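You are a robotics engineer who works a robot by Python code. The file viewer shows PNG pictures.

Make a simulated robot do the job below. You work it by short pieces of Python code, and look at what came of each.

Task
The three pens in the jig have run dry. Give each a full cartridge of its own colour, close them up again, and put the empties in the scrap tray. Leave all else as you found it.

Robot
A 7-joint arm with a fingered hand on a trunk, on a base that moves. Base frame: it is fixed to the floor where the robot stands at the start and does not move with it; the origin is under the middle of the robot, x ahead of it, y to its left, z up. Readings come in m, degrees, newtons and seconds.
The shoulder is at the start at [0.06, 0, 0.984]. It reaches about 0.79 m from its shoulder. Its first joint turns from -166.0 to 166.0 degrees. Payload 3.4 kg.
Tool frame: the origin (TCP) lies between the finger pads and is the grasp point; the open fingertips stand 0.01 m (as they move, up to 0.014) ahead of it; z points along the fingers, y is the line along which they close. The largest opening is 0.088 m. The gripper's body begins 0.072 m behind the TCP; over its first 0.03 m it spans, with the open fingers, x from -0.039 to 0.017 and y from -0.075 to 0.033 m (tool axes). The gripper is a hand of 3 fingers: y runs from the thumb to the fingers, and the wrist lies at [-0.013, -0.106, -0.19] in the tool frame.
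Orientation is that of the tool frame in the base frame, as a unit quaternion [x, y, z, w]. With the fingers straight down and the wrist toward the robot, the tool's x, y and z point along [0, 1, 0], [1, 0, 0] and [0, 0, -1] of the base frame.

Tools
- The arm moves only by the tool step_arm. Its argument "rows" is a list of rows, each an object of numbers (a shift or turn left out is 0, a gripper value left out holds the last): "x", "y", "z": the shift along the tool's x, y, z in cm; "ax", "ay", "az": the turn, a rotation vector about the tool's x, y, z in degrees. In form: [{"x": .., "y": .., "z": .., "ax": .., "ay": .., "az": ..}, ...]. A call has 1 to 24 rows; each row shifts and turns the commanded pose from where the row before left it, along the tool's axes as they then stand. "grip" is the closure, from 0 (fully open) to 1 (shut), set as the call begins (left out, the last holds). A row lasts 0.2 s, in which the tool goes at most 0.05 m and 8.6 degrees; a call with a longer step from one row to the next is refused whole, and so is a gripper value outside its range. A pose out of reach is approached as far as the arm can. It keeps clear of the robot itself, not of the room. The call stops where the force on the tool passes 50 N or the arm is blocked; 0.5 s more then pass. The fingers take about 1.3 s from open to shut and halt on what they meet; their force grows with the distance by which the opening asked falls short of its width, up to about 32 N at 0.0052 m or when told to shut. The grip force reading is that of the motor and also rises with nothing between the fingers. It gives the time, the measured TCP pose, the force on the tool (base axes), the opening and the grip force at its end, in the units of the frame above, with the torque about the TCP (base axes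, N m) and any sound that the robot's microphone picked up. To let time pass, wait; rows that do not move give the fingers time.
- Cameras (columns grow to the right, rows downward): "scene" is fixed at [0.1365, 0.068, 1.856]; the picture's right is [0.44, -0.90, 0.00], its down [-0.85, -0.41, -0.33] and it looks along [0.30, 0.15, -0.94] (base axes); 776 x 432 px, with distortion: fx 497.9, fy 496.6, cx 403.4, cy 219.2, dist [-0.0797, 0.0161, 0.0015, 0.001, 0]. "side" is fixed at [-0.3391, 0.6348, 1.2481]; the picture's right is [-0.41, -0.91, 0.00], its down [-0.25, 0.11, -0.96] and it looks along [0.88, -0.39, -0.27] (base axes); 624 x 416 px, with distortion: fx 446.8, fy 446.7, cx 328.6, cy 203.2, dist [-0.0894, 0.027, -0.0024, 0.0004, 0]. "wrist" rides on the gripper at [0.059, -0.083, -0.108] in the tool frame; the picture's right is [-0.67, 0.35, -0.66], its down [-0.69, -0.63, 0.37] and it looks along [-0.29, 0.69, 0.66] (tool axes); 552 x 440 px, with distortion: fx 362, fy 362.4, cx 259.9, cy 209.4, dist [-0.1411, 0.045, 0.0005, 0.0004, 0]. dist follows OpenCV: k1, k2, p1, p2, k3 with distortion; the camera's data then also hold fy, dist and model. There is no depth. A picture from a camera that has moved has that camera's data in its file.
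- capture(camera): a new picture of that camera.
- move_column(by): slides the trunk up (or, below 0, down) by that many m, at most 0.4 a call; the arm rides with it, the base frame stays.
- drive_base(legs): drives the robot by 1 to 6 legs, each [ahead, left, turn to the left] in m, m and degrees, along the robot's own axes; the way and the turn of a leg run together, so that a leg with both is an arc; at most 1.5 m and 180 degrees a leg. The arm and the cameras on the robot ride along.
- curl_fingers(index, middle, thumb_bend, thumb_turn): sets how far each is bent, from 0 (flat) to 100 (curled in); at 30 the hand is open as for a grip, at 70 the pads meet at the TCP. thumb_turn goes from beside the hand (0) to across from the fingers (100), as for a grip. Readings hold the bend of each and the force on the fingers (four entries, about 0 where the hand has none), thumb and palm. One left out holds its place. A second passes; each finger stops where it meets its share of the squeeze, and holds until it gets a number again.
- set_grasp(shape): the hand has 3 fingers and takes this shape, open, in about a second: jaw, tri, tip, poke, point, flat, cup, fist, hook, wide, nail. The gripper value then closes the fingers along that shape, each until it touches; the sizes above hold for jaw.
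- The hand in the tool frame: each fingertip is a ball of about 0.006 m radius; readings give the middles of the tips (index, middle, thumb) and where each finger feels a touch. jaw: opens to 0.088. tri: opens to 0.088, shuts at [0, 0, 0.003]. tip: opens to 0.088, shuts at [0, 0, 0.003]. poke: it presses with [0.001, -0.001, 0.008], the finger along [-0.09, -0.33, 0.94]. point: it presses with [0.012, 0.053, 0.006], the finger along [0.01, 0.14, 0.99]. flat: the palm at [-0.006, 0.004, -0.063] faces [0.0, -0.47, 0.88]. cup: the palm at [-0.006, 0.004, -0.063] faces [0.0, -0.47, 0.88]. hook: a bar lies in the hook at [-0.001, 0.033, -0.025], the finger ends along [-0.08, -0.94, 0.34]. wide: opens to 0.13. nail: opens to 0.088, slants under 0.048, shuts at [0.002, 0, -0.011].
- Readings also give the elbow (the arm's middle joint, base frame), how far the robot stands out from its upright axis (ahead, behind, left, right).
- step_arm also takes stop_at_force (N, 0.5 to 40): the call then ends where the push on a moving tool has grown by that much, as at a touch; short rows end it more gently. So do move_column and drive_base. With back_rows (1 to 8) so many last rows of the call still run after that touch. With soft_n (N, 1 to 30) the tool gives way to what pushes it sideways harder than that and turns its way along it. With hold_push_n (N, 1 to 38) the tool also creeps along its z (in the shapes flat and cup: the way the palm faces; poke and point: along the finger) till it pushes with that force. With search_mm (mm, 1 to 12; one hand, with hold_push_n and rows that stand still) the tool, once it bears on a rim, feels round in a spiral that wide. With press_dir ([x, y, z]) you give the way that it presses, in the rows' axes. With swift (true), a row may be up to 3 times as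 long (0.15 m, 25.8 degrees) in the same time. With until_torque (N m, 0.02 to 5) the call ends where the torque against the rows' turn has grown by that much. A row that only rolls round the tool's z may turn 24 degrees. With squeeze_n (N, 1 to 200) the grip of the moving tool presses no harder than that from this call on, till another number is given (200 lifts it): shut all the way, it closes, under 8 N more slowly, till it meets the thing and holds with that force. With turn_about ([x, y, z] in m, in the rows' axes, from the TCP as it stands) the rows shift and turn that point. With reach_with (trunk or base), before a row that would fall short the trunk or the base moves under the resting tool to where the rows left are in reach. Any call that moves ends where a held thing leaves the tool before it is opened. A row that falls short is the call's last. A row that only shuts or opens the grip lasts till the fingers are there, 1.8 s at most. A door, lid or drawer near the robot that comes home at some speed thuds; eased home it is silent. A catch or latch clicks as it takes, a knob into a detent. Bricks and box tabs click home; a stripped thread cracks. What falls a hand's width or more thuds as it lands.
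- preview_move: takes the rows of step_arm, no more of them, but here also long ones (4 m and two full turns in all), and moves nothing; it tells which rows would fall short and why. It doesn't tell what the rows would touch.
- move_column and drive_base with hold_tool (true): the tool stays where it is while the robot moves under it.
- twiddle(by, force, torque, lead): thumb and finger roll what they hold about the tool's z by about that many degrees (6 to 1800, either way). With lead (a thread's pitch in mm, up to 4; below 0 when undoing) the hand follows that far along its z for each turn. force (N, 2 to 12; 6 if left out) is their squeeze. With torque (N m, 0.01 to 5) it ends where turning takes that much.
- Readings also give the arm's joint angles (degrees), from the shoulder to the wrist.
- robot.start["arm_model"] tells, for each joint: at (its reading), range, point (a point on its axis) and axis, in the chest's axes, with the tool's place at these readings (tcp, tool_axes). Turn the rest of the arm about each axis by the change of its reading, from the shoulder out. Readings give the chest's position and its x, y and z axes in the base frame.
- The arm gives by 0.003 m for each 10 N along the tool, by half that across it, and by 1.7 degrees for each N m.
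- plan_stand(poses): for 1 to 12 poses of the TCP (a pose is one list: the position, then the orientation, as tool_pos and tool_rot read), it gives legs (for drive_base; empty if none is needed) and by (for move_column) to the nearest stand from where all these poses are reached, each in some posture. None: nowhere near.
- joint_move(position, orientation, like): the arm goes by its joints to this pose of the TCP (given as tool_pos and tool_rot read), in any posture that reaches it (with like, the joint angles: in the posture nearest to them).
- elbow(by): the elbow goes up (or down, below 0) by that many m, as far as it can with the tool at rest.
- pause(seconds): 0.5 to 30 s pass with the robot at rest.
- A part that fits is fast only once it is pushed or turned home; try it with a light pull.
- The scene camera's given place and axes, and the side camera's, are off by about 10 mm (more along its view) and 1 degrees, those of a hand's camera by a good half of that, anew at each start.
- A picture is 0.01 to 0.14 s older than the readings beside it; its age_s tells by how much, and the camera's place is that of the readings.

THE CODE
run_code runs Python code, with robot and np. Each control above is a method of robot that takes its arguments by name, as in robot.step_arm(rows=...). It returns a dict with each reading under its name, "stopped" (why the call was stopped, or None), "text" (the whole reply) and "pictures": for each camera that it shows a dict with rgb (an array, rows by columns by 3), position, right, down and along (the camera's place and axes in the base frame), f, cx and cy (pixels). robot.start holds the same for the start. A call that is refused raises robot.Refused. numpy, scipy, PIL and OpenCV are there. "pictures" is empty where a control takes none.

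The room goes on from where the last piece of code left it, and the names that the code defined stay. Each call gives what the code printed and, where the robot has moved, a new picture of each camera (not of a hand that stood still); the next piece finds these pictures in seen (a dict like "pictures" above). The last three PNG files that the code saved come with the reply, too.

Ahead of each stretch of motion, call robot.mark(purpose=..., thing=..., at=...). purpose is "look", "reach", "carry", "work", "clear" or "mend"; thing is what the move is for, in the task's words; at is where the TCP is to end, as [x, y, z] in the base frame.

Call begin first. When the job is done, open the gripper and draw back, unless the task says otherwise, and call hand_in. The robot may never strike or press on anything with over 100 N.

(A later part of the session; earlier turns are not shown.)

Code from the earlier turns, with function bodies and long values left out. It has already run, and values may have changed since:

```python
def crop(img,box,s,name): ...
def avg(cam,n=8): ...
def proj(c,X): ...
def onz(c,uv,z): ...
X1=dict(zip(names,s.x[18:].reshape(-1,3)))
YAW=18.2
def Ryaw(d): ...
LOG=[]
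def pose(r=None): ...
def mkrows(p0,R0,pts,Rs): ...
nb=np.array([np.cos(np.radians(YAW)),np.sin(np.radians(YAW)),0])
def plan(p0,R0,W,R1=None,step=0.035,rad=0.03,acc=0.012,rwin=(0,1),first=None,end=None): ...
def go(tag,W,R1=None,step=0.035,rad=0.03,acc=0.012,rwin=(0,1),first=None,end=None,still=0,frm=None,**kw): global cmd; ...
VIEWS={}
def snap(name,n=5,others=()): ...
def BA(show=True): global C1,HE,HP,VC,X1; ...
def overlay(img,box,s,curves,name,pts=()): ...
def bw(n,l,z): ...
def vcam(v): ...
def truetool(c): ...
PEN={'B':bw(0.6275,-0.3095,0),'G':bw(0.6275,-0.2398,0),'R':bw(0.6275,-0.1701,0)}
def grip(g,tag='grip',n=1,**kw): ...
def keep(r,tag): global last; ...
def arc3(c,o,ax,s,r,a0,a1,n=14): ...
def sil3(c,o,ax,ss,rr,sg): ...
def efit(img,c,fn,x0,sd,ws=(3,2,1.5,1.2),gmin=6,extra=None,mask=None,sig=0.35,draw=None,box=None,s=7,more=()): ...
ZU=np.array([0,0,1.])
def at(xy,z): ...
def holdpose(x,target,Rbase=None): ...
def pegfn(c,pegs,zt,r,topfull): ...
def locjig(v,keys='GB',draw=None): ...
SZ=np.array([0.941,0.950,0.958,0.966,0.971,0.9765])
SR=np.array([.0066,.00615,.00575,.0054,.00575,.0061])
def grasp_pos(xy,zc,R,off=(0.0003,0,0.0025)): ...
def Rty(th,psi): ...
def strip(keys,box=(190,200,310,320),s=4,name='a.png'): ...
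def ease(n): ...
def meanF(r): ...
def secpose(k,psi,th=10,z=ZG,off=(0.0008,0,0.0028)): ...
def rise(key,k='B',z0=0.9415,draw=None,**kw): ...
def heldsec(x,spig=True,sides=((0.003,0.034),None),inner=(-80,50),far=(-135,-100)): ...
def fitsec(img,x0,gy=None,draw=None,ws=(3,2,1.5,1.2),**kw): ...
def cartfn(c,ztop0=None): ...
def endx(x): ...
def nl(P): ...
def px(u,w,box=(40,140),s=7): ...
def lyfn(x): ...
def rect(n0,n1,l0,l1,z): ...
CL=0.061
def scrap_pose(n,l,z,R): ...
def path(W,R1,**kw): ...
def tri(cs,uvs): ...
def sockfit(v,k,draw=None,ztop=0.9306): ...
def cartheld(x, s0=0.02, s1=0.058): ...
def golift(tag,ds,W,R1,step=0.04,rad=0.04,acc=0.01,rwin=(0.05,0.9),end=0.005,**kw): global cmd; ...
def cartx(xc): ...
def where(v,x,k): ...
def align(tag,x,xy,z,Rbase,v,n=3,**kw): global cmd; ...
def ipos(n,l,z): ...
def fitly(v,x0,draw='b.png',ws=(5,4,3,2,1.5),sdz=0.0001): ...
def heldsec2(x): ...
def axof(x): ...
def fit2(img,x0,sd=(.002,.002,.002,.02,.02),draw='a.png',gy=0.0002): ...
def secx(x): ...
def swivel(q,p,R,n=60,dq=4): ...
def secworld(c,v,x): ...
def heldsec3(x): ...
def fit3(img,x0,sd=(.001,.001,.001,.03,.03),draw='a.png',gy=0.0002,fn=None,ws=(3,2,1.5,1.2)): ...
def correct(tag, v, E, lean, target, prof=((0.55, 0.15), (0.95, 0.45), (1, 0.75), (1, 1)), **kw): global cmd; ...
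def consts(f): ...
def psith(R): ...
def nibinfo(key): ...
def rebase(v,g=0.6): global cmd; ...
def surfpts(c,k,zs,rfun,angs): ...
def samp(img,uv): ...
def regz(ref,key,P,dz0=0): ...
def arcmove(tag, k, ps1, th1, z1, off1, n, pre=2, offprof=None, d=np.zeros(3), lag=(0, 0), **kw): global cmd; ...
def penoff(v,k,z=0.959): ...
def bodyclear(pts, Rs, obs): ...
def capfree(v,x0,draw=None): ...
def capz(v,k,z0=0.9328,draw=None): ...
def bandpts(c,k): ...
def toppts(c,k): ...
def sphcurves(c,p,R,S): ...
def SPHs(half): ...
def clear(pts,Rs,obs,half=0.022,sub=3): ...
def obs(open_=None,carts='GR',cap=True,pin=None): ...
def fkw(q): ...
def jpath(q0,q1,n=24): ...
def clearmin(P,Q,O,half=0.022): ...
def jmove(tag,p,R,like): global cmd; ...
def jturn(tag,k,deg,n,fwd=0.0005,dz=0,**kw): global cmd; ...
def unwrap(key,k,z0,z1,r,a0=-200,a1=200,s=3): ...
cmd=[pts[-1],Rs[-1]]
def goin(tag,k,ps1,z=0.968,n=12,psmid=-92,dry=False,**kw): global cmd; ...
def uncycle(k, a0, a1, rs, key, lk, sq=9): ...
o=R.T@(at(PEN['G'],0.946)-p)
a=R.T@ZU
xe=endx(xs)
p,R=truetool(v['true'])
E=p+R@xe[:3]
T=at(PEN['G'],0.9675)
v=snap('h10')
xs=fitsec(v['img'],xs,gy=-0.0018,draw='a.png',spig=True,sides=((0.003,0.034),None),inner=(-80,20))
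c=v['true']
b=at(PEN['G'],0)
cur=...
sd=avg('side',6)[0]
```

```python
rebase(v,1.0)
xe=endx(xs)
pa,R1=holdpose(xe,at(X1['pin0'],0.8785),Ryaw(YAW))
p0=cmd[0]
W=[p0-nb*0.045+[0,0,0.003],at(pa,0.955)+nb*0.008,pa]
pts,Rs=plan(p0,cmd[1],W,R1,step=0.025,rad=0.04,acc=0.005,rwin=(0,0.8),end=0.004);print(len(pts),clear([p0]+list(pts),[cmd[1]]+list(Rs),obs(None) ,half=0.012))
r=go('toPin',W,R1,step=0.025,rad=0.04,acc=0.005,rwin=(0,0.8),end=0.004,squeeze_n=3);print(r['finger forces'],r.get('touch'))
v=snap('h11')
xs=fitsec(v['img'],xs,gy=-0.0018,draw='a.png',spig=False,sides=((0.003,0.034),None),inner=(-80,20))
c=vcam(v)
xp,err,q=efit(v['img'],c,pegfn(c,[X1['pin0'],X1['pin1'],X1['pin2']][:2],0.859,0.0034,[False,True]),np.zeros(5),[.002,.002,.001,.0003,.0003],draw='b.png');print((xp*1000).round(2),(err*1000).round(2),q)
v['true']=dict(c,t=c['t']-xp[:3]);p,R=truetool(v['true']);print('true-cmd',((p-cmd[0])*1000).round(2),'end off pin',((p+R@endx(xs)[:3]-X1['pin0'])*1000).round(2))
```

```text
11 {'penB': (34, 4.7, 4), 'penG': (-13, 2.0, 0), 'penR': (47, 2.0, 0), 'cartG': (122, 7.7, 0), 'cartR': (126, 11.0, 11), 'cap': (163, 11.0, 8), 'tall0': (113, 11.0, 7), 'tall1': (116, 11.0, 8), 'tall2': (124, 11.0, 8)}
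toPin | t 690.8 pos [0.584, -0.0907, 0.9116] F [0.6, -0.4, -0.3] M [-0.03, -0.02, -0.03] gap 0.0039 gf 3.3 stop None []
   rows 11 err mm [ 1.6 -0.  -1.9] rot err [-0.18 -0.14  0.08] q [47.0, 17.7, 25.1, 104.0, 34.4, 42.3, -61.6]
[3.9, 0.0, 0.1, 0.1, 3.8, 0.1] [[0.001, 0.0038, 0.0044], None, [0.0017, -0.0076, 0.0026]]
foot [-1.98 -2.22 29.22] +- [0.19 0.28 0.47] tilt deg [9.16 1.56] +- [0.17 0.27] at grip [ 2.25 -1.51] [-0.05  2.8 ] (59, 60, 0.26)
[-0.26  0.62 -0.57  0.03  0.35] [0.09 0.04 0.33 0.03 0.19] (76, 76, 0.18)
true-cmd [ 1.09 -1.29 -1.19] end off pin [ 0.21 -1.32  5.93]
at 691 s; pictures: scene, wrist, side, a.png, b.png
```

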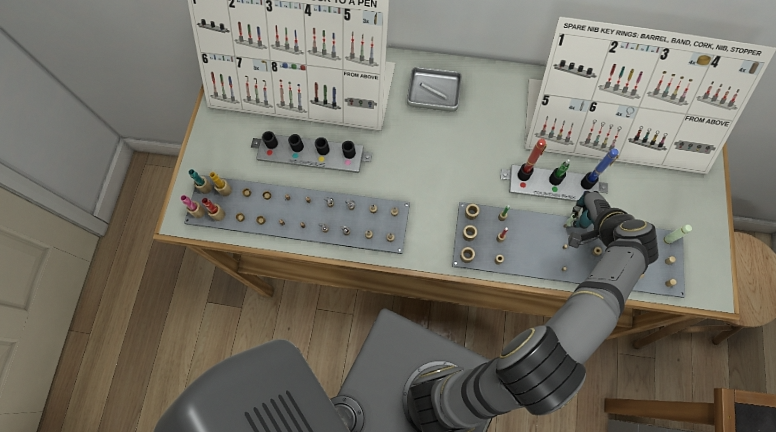

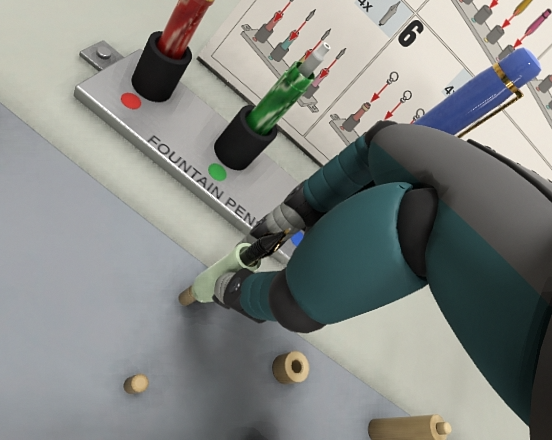

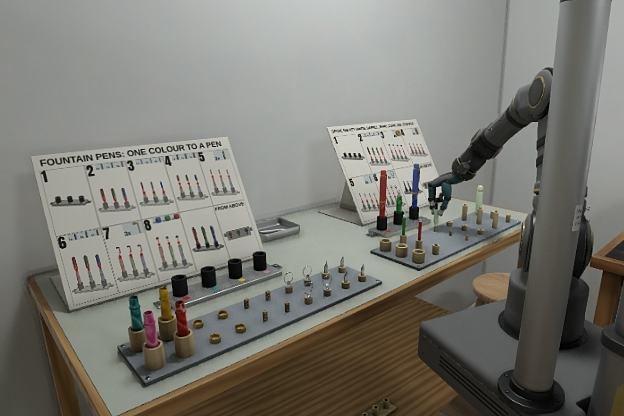

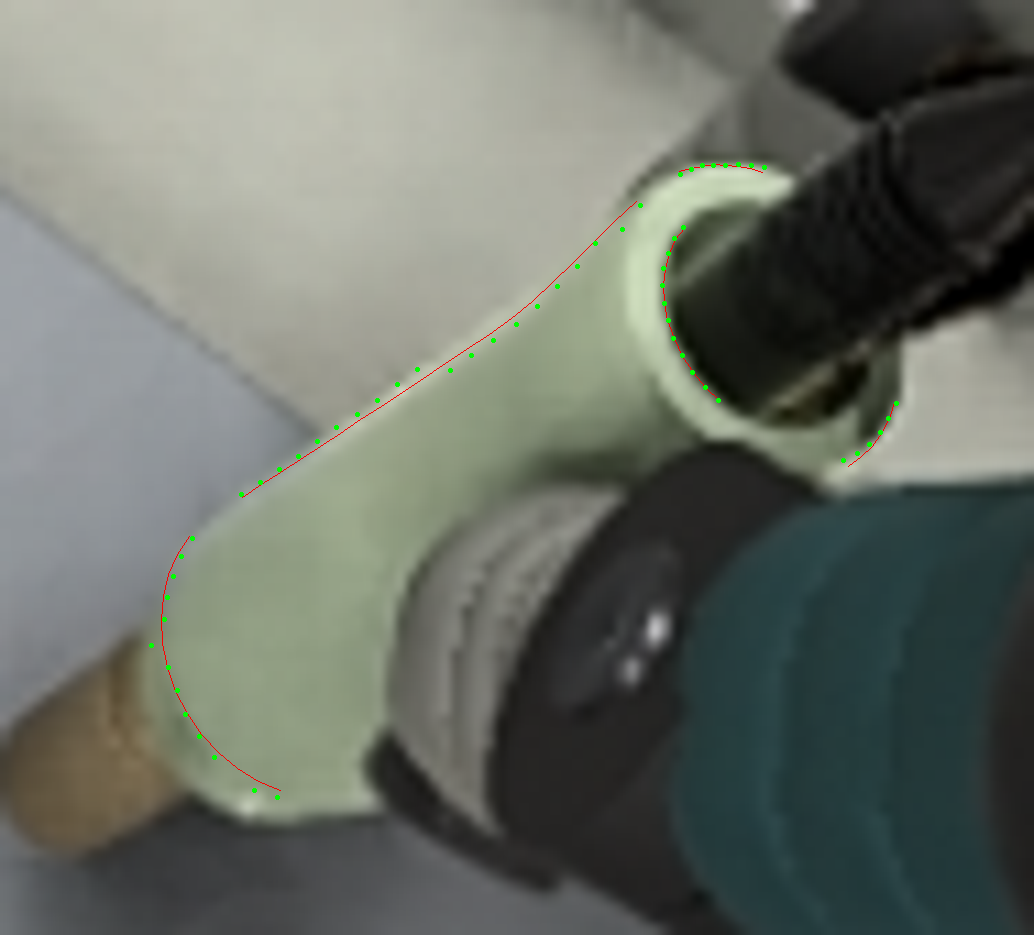

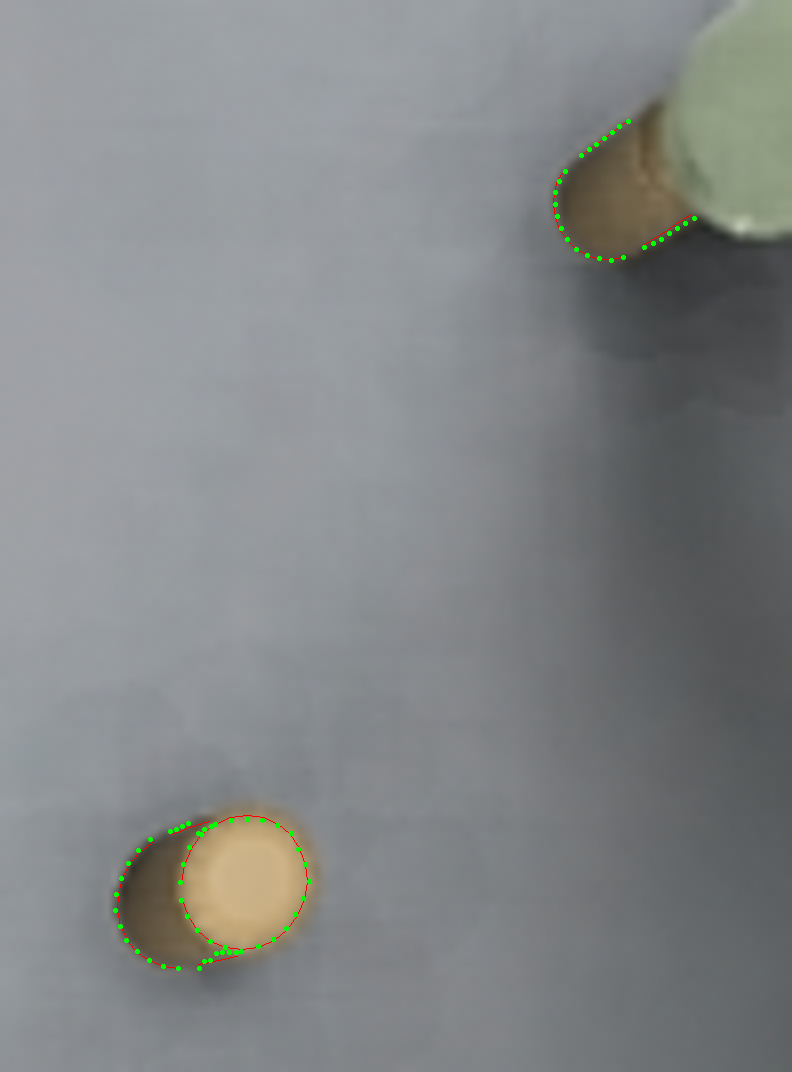

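```python
def heldsecB(x,c=None):
    o=x[:3];ax=np.array([x[3],x[4],-1.]);c=HE
    ss=np.linspace(0.001,0.034,20)
    return [arc3(c,o,ax,-0.0058,.0053,-30,45,12),arc3(c,o,ax,0,.0066,-85,-55,6),arc3(c,o,ax,0,.0066,60,95,6),arc3(c,o,ax,0.0357,.0042,-80,20,n=12),arc3(c,o,ax,0.0352,.0060,-135,-100,n=8),arc3(c,o,ax,0.0352,.0060,85,120,n=6),
            sil3(c,o,ax,ss,np.interp(ss,SZ-0.941,SR)+x[5],-1),sil3(c,o,ax,[0.001,0.003,0.005],0.0066,1)]
def fitsecB(img,x0,gy=-0.0015,draw=None,ws=(3,2,1.5,1.2)):
    def extra(x):
        s=x[2]-0.003;return [(x[1]+x[4]*s-gy)/0.0007]
    x,err,q=efit(img,HE,heldsecB,np.array(x0)[:6],[.002,.002,.002,.06,.06,.0001],ws=ws,extra=extra,draw=draw)
    s=x[2]-0.003
    print('foot',(x[:3]*1000).round(2),'+-',(err[:3]*1000).round(2),'tilt deg',np.degrees(np.arctan(x[3:5])).round(2),'at grip',((x[:2]+x[3:5]*s)*1000).round(2),q)
    return x
xb=fitsecB(v['img'],xs,draw='a.png')
p,R=truetool(v['true']);print('end off pin',((p+R@endx(xb)[:3]-X1['pin0'])*1000).round(2));a=R@np.array([xb[3],xb[4],-1]);print(np.degrees(a[:2]/a[2]))
sd=avg('side',6)[0];crop(sd,(410,185,470,260),12,'b.png')
```

```text
foot [-2.19 -2.36 29.16] +- [0.18 0.25 0.44] tilt deg [9.55 1.76] at grip [ 2.21 -1.55] (71, 73, 0.22)
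end off pin [ 0.15 -1.62  5.97]
[2.1933 0.8223]
at 691 s; pictures: a.png, b.png
```

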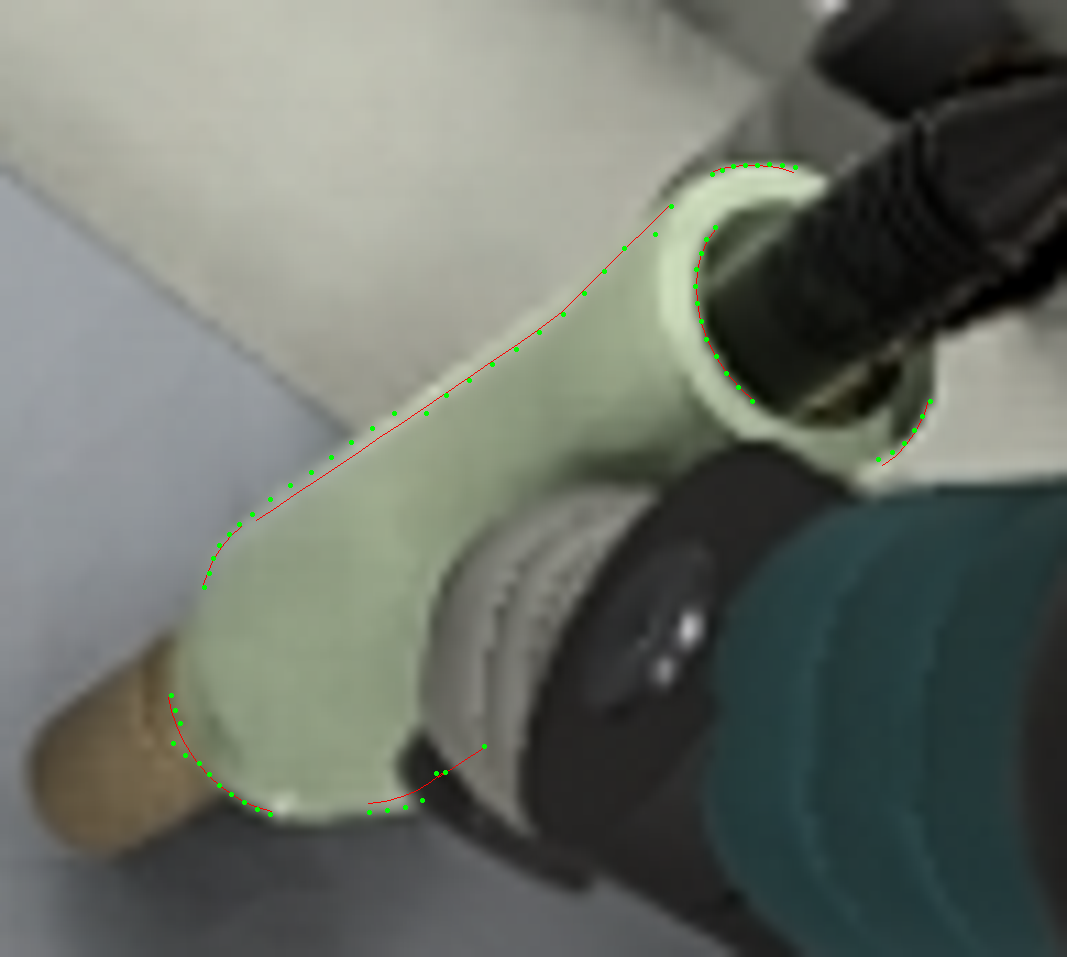

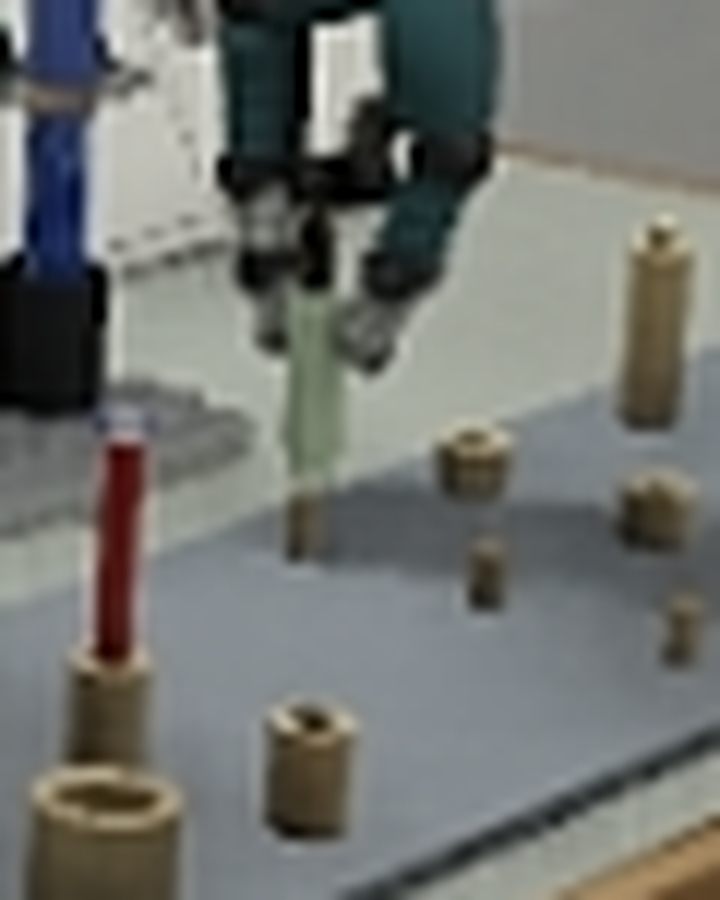

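```python
E=p+R@endx(xb)[:3]
r=correct('align',v,E,(2.2,0.8),at(X1['pin0'],0.873)+[0,0.0002,0],prof=((0.5,0.15),(0.9,0.5),(1,1)),stop_at_force=2.5)
def pinloc(v,i=0,draw=None):
    c=vcam(v)
    xp,err,q=efit(v['img'],c,pegfn(c,[X1['pin%d'%i],X1['pin%d'%(i+1)]],0.859,0.0034,[False,True]),np.zeros(5),[.002,.002,.001,.0003,.0003],draw=draw)
    v['true']=dict(c,t=c['t']-xp[:3]);p,R=truetool(v['true']);print('pins',(xp*1000).round(2),q,'true-cmd',((p-cmd[0])*1000).round(2));return p,R
v=snap('h12');p,R=pinloc(v);xb=fitsecB(v['img'],xb,draw='a.png')
E=p+R@endx(xb)[:3];a=R@np.array([xb[3],xb[4],-1]);print('end off pin',((E-X1['pin0'])*1000).round(2),np.degrees(a[:2]/a[2]))
```

```text
align | t 691.9 pos [0.5821, -0.0886, 0.9072] F [-0.6, 0.7, 0.1] M [0.01, 0.01, -0.01] gap 0.0039 gf 2.9 stop None []
   [3.9, 0.0, 0.0, 0.0, 4.1, 0.0] [[0.0013, 0.0035, 0.0041], None, [0.0002, -0.0064, 0.0024]]
pins [-0.45  0.8  -1.11  0.12  0.15] (74, 76, 0.16) true-cmd [-0.16  0.62  0.83]
foot [-2.52 -2.35 29.34] +- [0.18 0.25 0.44] tilt deg [10.11  2.13] at grip [ 2.18 -1.37] (69, 73, 0.11)
end off pin [-0.1   0.47  2.11] [0.197  0.6796]
at 692 s; pictures: scene, wrist, side, a.png
```

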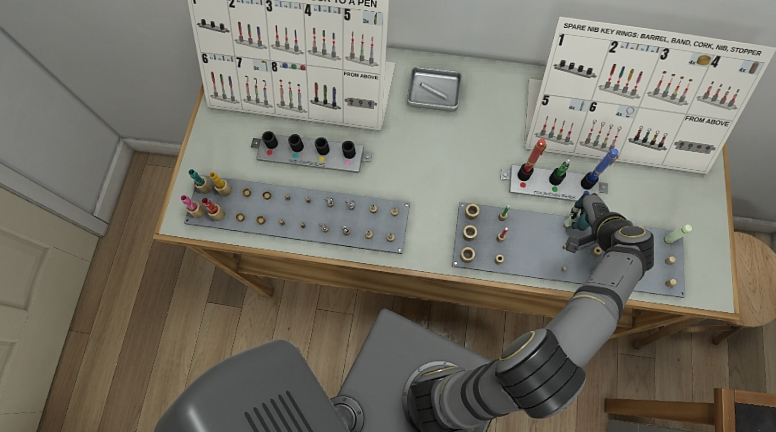

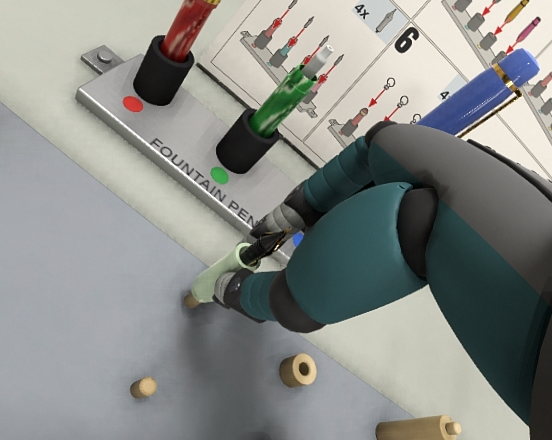

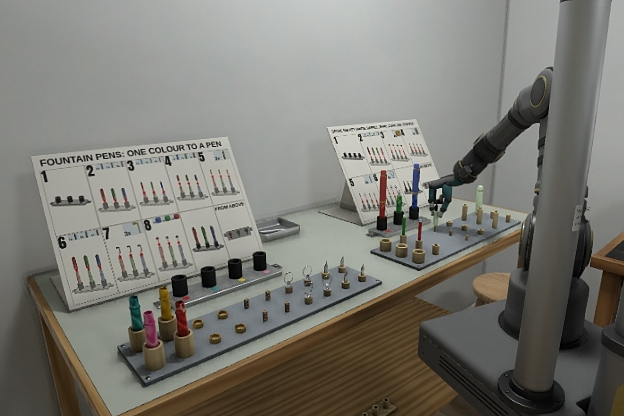

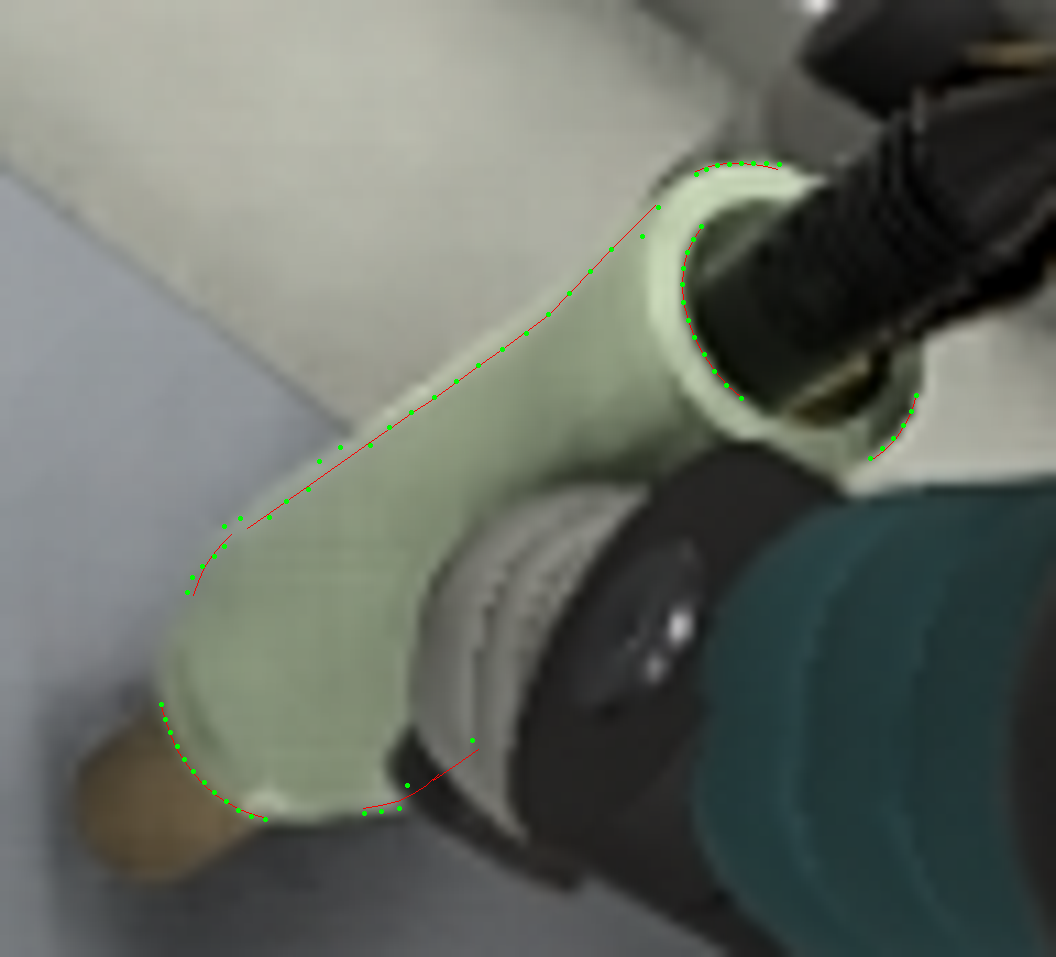

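```python
r=correct('onPin',v,E,(0.2,0.5),at(X1['pin0'],0.8598)+[0,-0.0001,0],prof=((0.7,0.06),(1,0.18),(1,0.34),(1,0.52),(1,0.7),(1,0.86),(1,1)),stop_at_force=2.2)
v=snap('h13');xb2=fitsecB(v['img'],xb,draw='a.png')
sd=avg('side',6)[0];crop(sd,(410,185,470,260),12,'b.png')
```

```text
onPin | t 693.8 pos [0.5839, -0.0904, 0.8941] F [0.3, 0.5, -0.4] M [0.03, 0.02, -0.03] gap 0.0039 gf 3.2 stop None []
   [3.8, 0.1, 0.0, 0.0, 4.0, 0.0] [[0.0013, 0.0046, 0.0037], None, [0.0006, -0.0069, 0.0019]]
foot [-2.55 -2.14 29.42] +- [0.18 0.25 0.45] tilt deg [10.34  1.86] at grip [ 2.27 -1.29] (70, 73, 0.18)
at 694 s; pictures: scene, wrist, side, a.png, b.png
```

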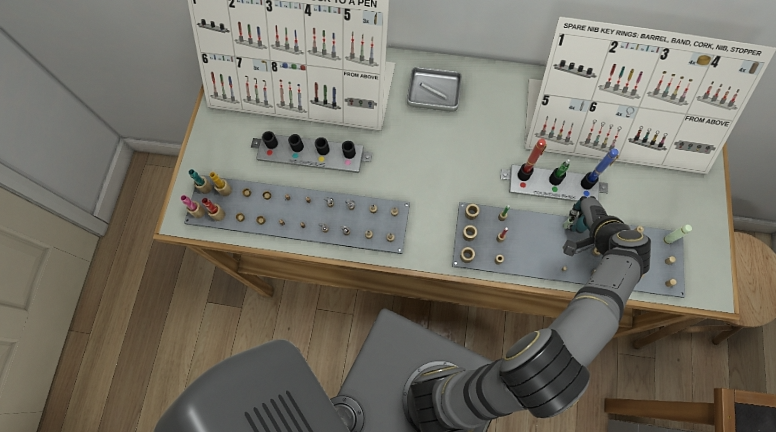

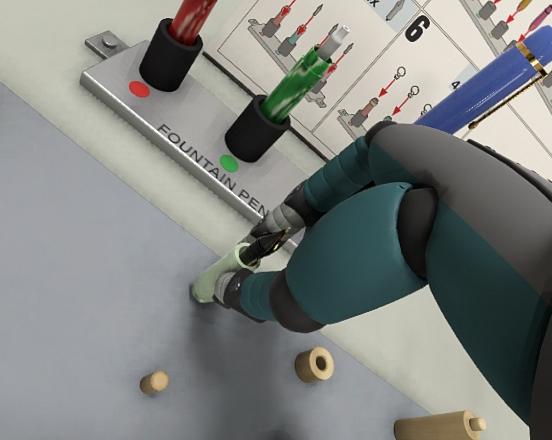

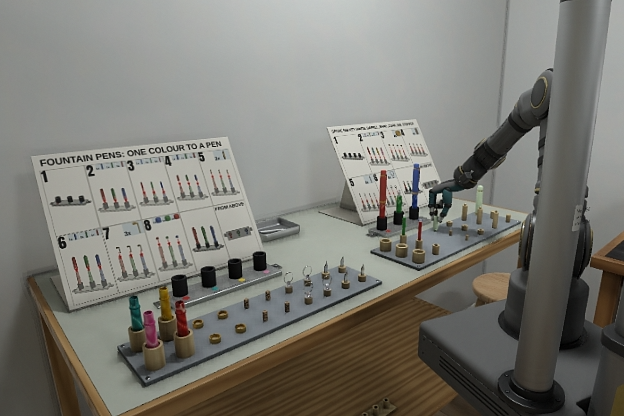

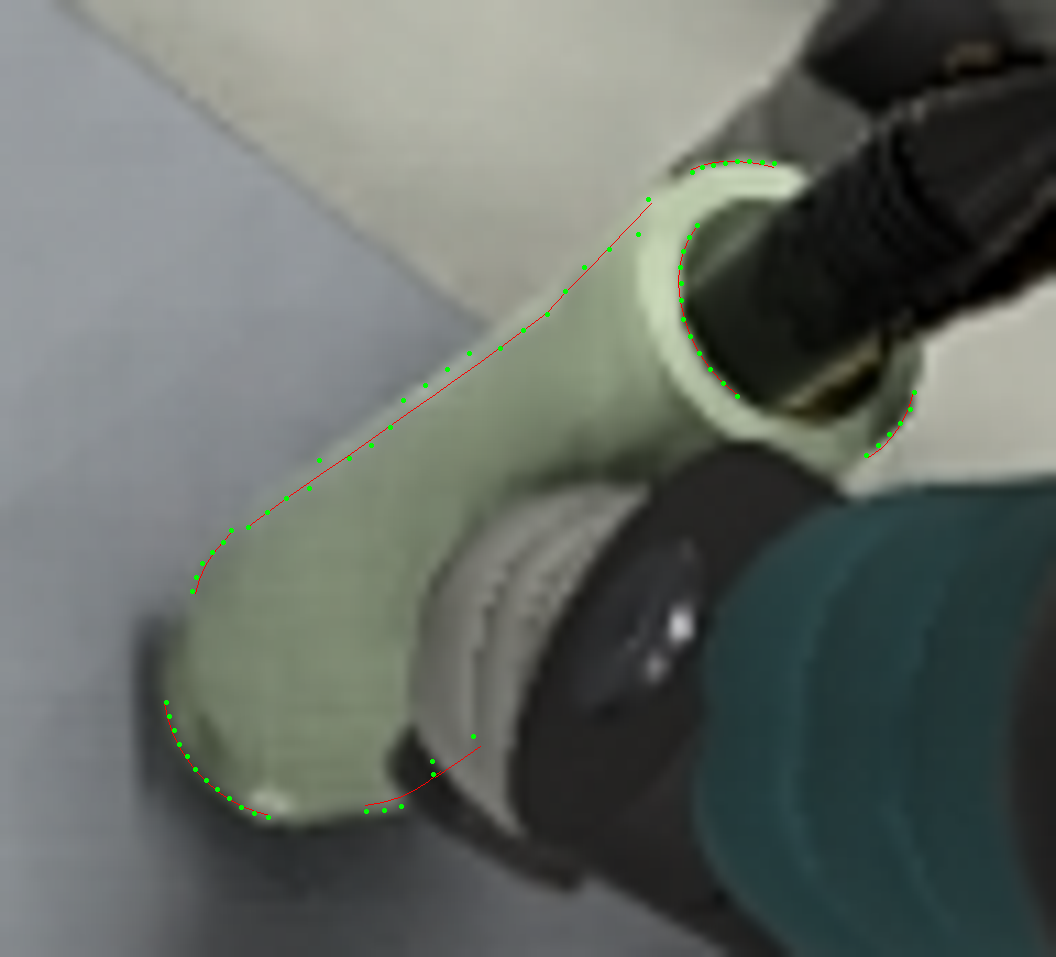

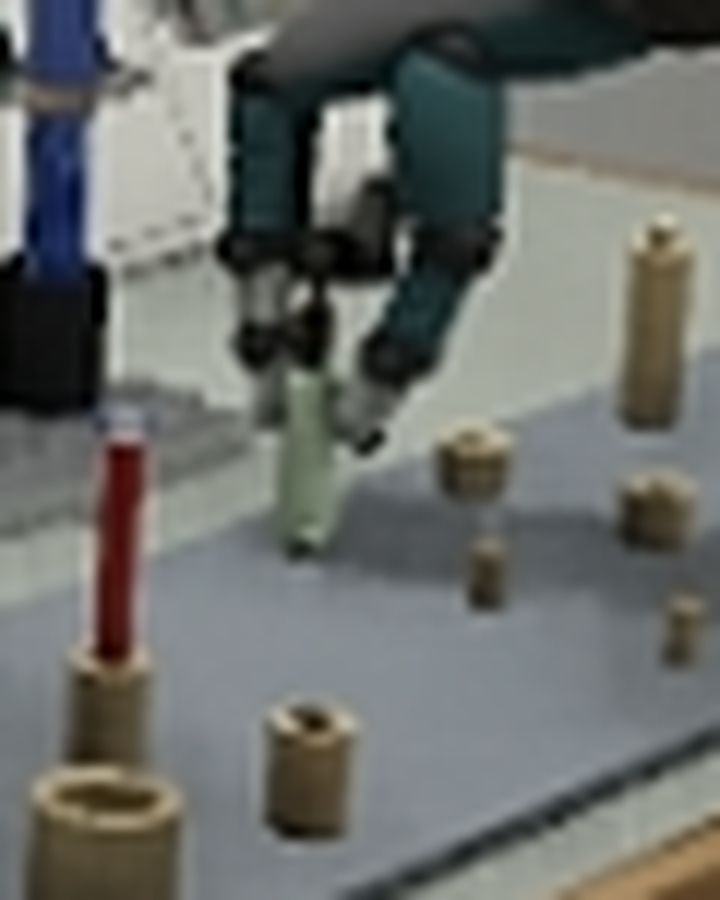

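```python
robot.mark(purpose='clear',thing='green pen section',at=list(cmd[0]+[0,0,0.045]))
r=grip(0.66,'open')
v=snap('h14')
Rv=Ryaw(YAW);TOFF=np.array([0.0003,-0.001,0.003])
ph=grasp_pos(PEN['G'],0.962,Rv,TOFF)
robot.mark(purpose='reach',thing='empty green cartridge',at=list(ph-[0,0,0.0135]))
r=golift('toEmpty',[0.006,0.018,0.034],[at(ph*0.45+cmd[0]*0.55,0.99),at(ph,0.992),ph],Rv,step=0.03,rad=0.03,end=0.005)
v=snap('h15',others=('side','scene'));v['k']='G';locjig(v,'RG')
strip(['h14','h15'],box=(150,210,310,350),s=5)
```

```text
open | t 695.2 pos [0.584, -0.0903, 0.8941] F [-0.4, -0.5, 0.4] M [0.0, 0.01, -0.01] gap 0.0317 gf 0.0 stop None ['mean force: [0.01, -0.08, -0.09]']
   tips [[-0.0005, 0.0212, 0.0031], [-0.0064, -0.0029, -0.0404], [-0.0005, -0.0221, 0.0028]] ff [0.0, 0.0, 0.1, 0.0, 0.1, 0.1]
toEmpty | t 697.8 pos [0.6719, -0.0304, 0.9651] F [0.2, 0.2, -0.5] M [-0.02, 0.0, 0.0] gap 0.0289 gf 0.1 stop None []
   rows 11 [[-0.0005, 0.0212, 0.0031], [-0.0064, -0.0029, -0.0404], [0.0002, -0.0224, 0.0037]] [0.1, 0.0, 0.1, 0.0, 0.0, 0.1] [27.2, 23.4, 22.3, 85.0, 11.0, 40.1, -33.5]
loc [ 1.1   1.34 -0.95  0.02  0.01] (93, 96, 0.07) true [ 0.6708 -0.0316  0.9657] true-cmd [-1.23  0.19  0.66] [-0.17 -0.07 -0.12]
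at 698 s; pictures: scene, wrist, side, a.png
```

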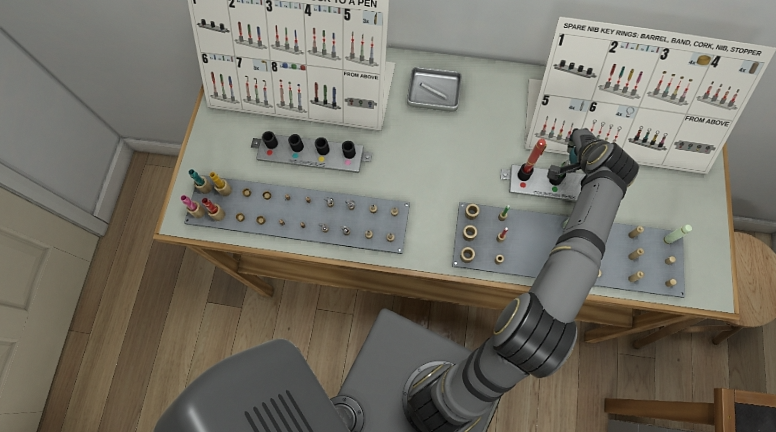

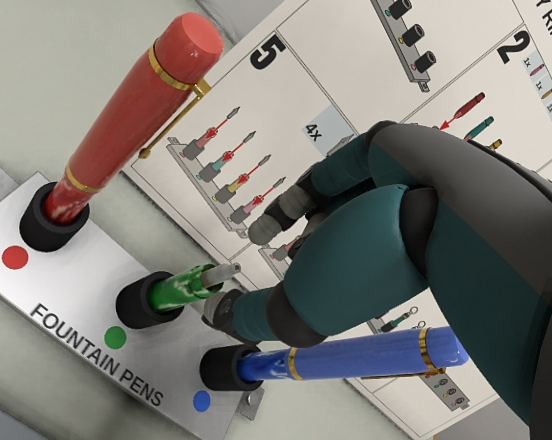

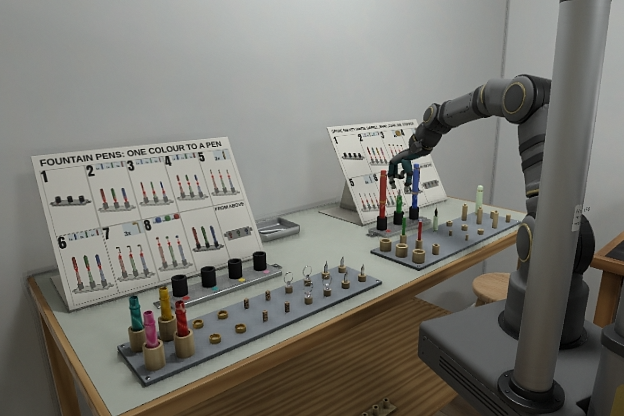

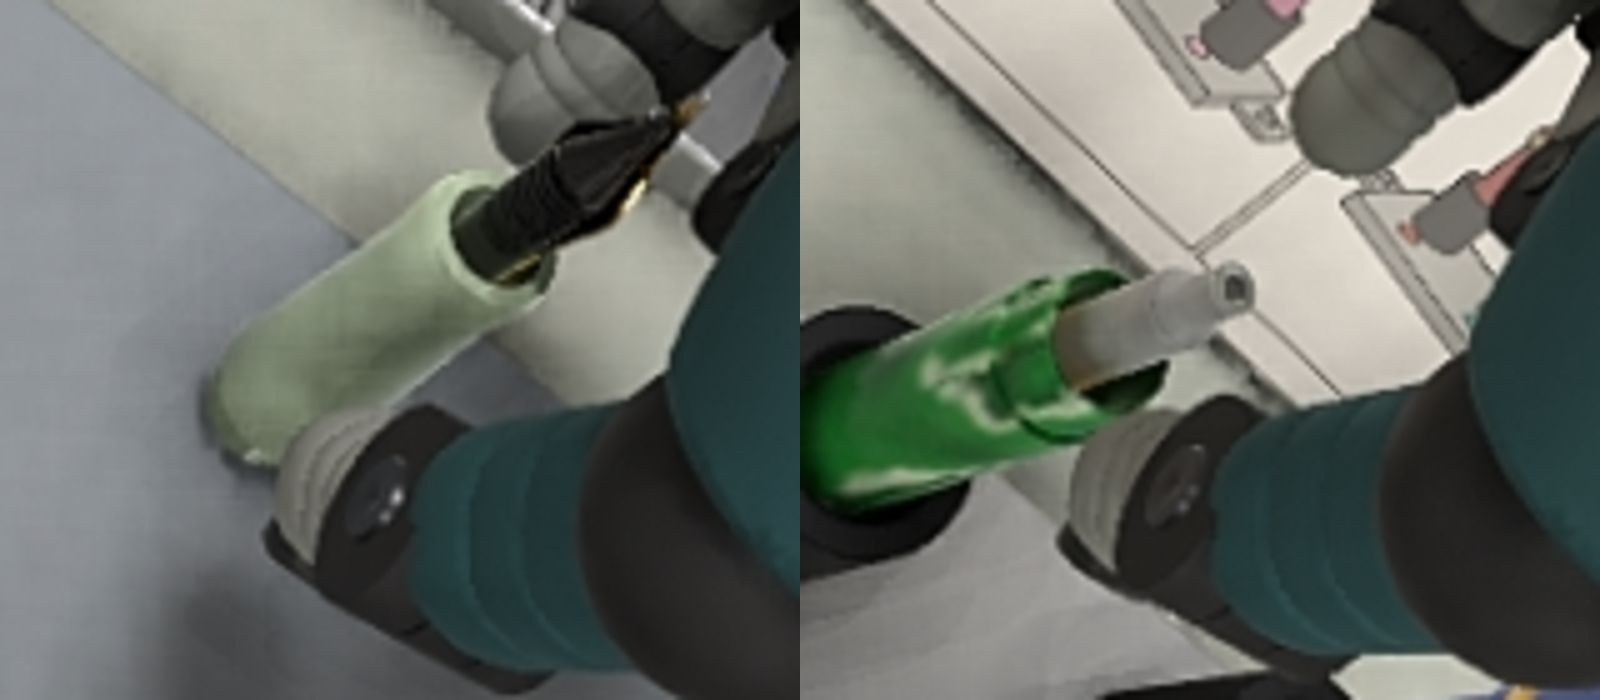

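```python
def cartfit(v,k,draw=None,ztop=0.9595):
    c=v['true'];b=at(PEN[k],0)
    def fn(x):
        o=b+[x[0],x[1],0.948+x[2]];ax=np.array([x[0]/0.06,x[1]/0.06,1.])
        return [sil3(c,o,ax,np.linspace(-0.004,0.004,8),0.0035,sg) for sg in(1,-1)]+[arc3(c,o,ax,ztop-0.948,0.0021,95,265,10),arc3(c,o,ax,ztop-0.948,0.001,0,330,12)]
    x,err,q=efit(v['img'],c,fn,[0,0,0],[.0012,.0012,.0004],ws=(3,2,1.5,1.2),draw=draw,gmin=4)
    print('cart off axis at z .948',(x*1000).round(2),(err*1000).round(2),q);return x
xc_=cartfit(v,'G',draw='a.png')
print((onz(v['true'],(236.5,267.5),0.9595)-at(PEN['G'],0.9595))*1000)
crop(VIEWS['h12']['img'],(295,30,355,90),12,'b.png')
```

```text
cart off axis at z .948 [-0.17  0.37  0.3 ] [0.28 0.08 0.38] (38, 38, 0.27)
[[-0.1682  0.2132  0.    ]]
at 698 s; pictures: a.png, b.png
```

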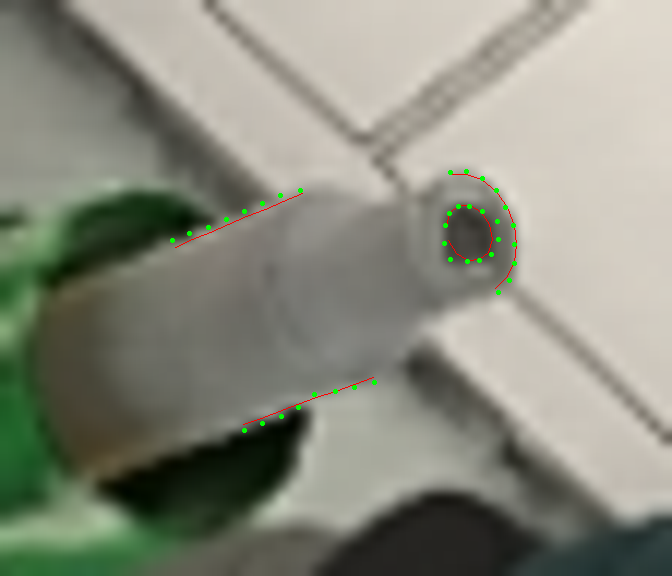

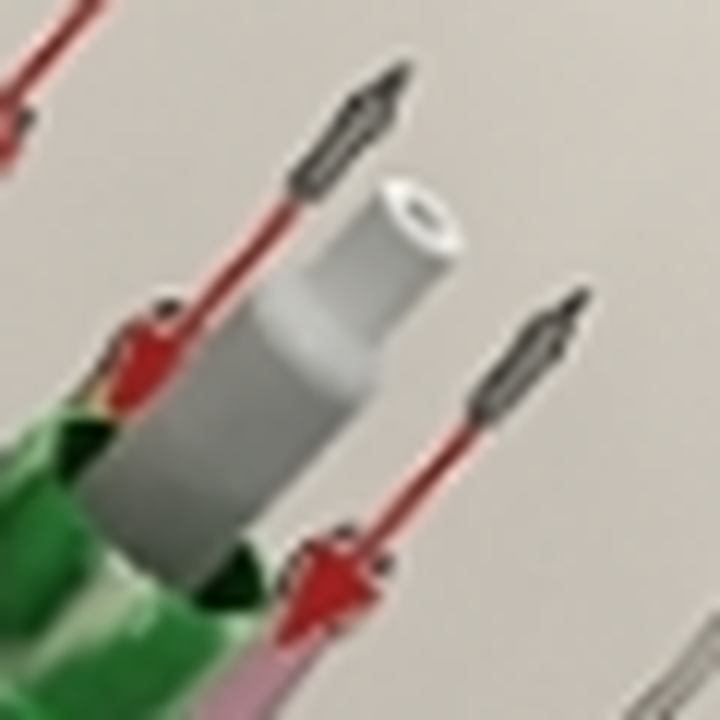

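```python
rebase(v,1.0)
C=at(PEN['G'],0.9487)+[xc_[0],xc_[1],0]
TOFF=np.array([0.0005,-0.001,0.003])
pg_=C-Rv@TOFF;print((pg_-cmd[0])*1000)
r=go('down',[pg_],Rv,step=0.006,acc=0.003,grip=0.78)
v=snap('h16');v['k']='G';p,R=locjig(v,'RG');print('cart in tool',(R.T@(C-p)*1000).round(2))
crop(v['img'],(180,210,310,340),7,'a.png')
```

```text
[  1.1198  -0.0122 -13.9575]
down | t 699.0 pos [0.6723, -0.0306, 0.9511] F [-0.7, -0.6, -0.3] M [-0.04, 0.01, 0.02] gap 0.0195 gf 0.2 stop None []
   rows 4 err mm [ 0.4  1.  -0.6] rot err [-0.2  -0.28 -0.22] q [27.3, 24.4, 22.4, 86.2, 11.2, 38.0, -34.2]
loc [0.38 2.83 0.13 0.04 0.01] (95, 96, 0.08) true [ 0.6722 -0.0316  0.952 ] true-cmd [ 0.25 -0.03  0.25] [-0.18 -0.23 -0.19]
cart in tool [ 0.62 -1.24  3.25]
at 699 s; pictures: scene, wrist, side, a.png
```

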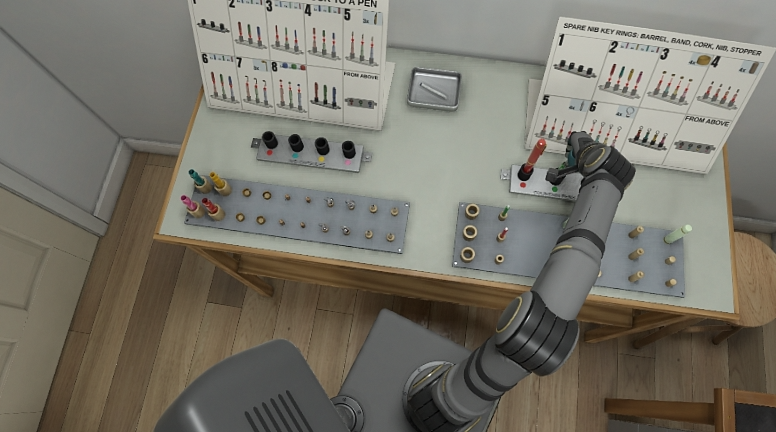

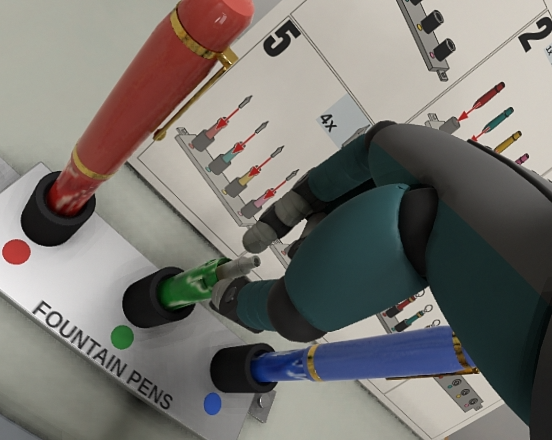

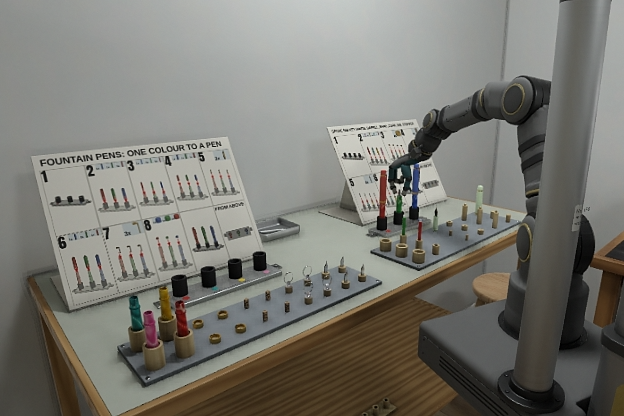

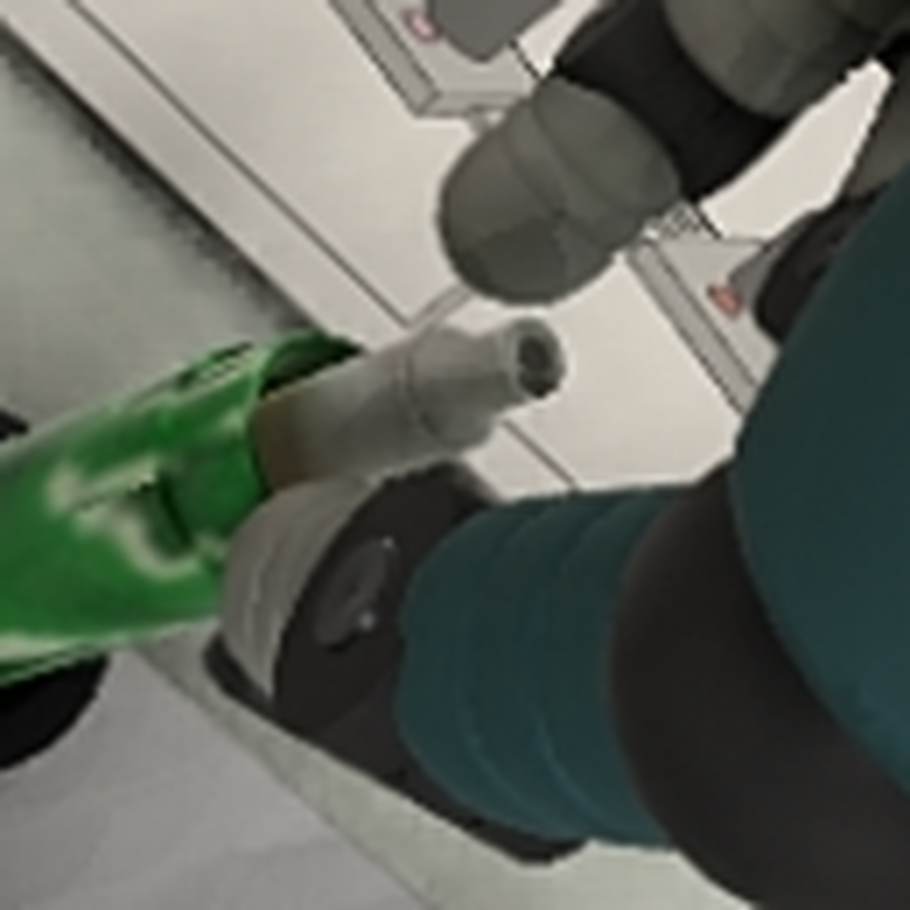

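```python
r=grip(1,n=2,squeeze_n=3);print(r['touch'])
if min(r['finger forces'][0],r['finger forces'][4])<2: r=grip(1,n=2,squeeze_n=3)
robot.mark(purpose='carry',thing='empty green cartridge',at=list(bw(0.82,0.03,0.885)))
p0,R0=cmd
pts=[p0+[0,0,d] for d in (0.003,0.009,0.019,0.032,0.046,0.057,0.064)]
r=keep(robot.step_arm(rows=mkrows(p0,R0,pts,[R0]*7)),'lift');cmd=[pts[-1],R0];print(r['finger forces'],r.get('touch'))
v=snap('h17');v['k']='G';locjig(v,'RG')
def fitcart(v,x0=(0.0006,-0.0012,0,0,0.061,0.0035),draw=None):
    x,err,q=efit(v['img'],HE,lambda x:cartheld(x),x0,[.001,.0006,.04,.04,.0015,.0001],ws=(4,3,2,1.5,1.2),draw=draw,gmin=4)
    print('cart',(x[:2]*1000).round(2),np.degrees(x[2:4]).round(2),(x[4:]*1000).round(2),q);return x
xe_=fitcart(v,draw='a.png')
for i in range(116,123): print(LOG[i][0],LOG[i][1]['tool_pos'],LOG[i][1]['joint angles'],np.round(psith(pose(LOG[i][1])[1]),1),np.round(nl(np.array(LOG[i][1]['tool_pos'])),3))
print(CL)
```

```text
grip | t 700.4 pos [0.6722, -0.0304, 0.9509] F [0.8, 0.0, -0.4] M [0.0, -0.01, -0.01] gap 0.0045 gf 2.9 stop None ['mean force: [0.09, 0.15, 0.18]']
   tips [[0.0003, 0.0064, 0.0043], [-0.0065, -0.0032, -0.043], [-0.0003, -0.01, 0.0022]] ff [2.6, 0.0, 0.0, 0.1, 2.6, 0.0]
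[[0.0003, 0.0017, 0.0039], None, [0.0013, -0.0051, 0.0012]]
lift | t 702.2 pos [0.6735, -0.0296, 1.0152] F [0.7, -0.3, -0.4] M [0.02, -0.01, -0.03] gap 0.0046 gf 3.8 stop None []
[2.6, 0.0, 0.0, 0.1, 2.7, 0.0] [[0.0007, 0.0018, 0.0033], None, [0.0011, -0.0052, 0.0015]]
loc [ 0.91  2.08 -0.38 -0.01 -0.  ] (83, 96, 0.07) true [ 0.6722 -0.0315  1.0156] true-cmd [ 0.3  0.1 -0.1] [ 0.29  0.02 -0.12]
cart [-0.06 -1.37] [-0.62 -1.05] [60.68  3.58] (43, 44, 0.18)
pause [0.6944, -0.0954, 0.9733] [21.4, 31.0, 6.3, 70.0, 22.3, 50.1, -44.8] [-0.2  0.1] [ 0.63  -0.308]
toScrap [0.7591, 0.2848, 0.9186] [-12.2, 43.3, 14.4, 80.8, 32.6, -9.9, 29.0] [-45.1  57.7] [0.81  0.034]
lay [0.754, 0.2826, 0.8861] [-8.3, 46.9, 19.8, 82.5, 26.9, -14.7, 30.6] [-45.1  58. ] [0.804 0.033]
open [0.754, 0.2825, 0.8862] [-8.3, 46.9, 19.8, 82.5, 26.9, -14.7, 30.6] [-45.1  58. ] [0.804 0.033]
back [0.7475, 0.2525, 0.9173] [-1.7, 40.6, 23.4, 88.2, 23.4, -12.5, 32.4] [-45.1  58. ] [0.789 0.006]
lay2 [0.7434, 0.3001, 0.8942] [-12.8, 44.9, 16.7, 83.8, 31.4, -15.2, 29.8] [-45.1  58. ] [0.8   0.053]
curl [0.7434, 0.3, 0.8944] [-12.7, 44.9, 16.7, 83.8, 31.3, -15.3, 29.8] [-45.1  58. ] [0.8   0.053]
0.061
at 702 s; pictures: scene, wrist, side, a.png
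```

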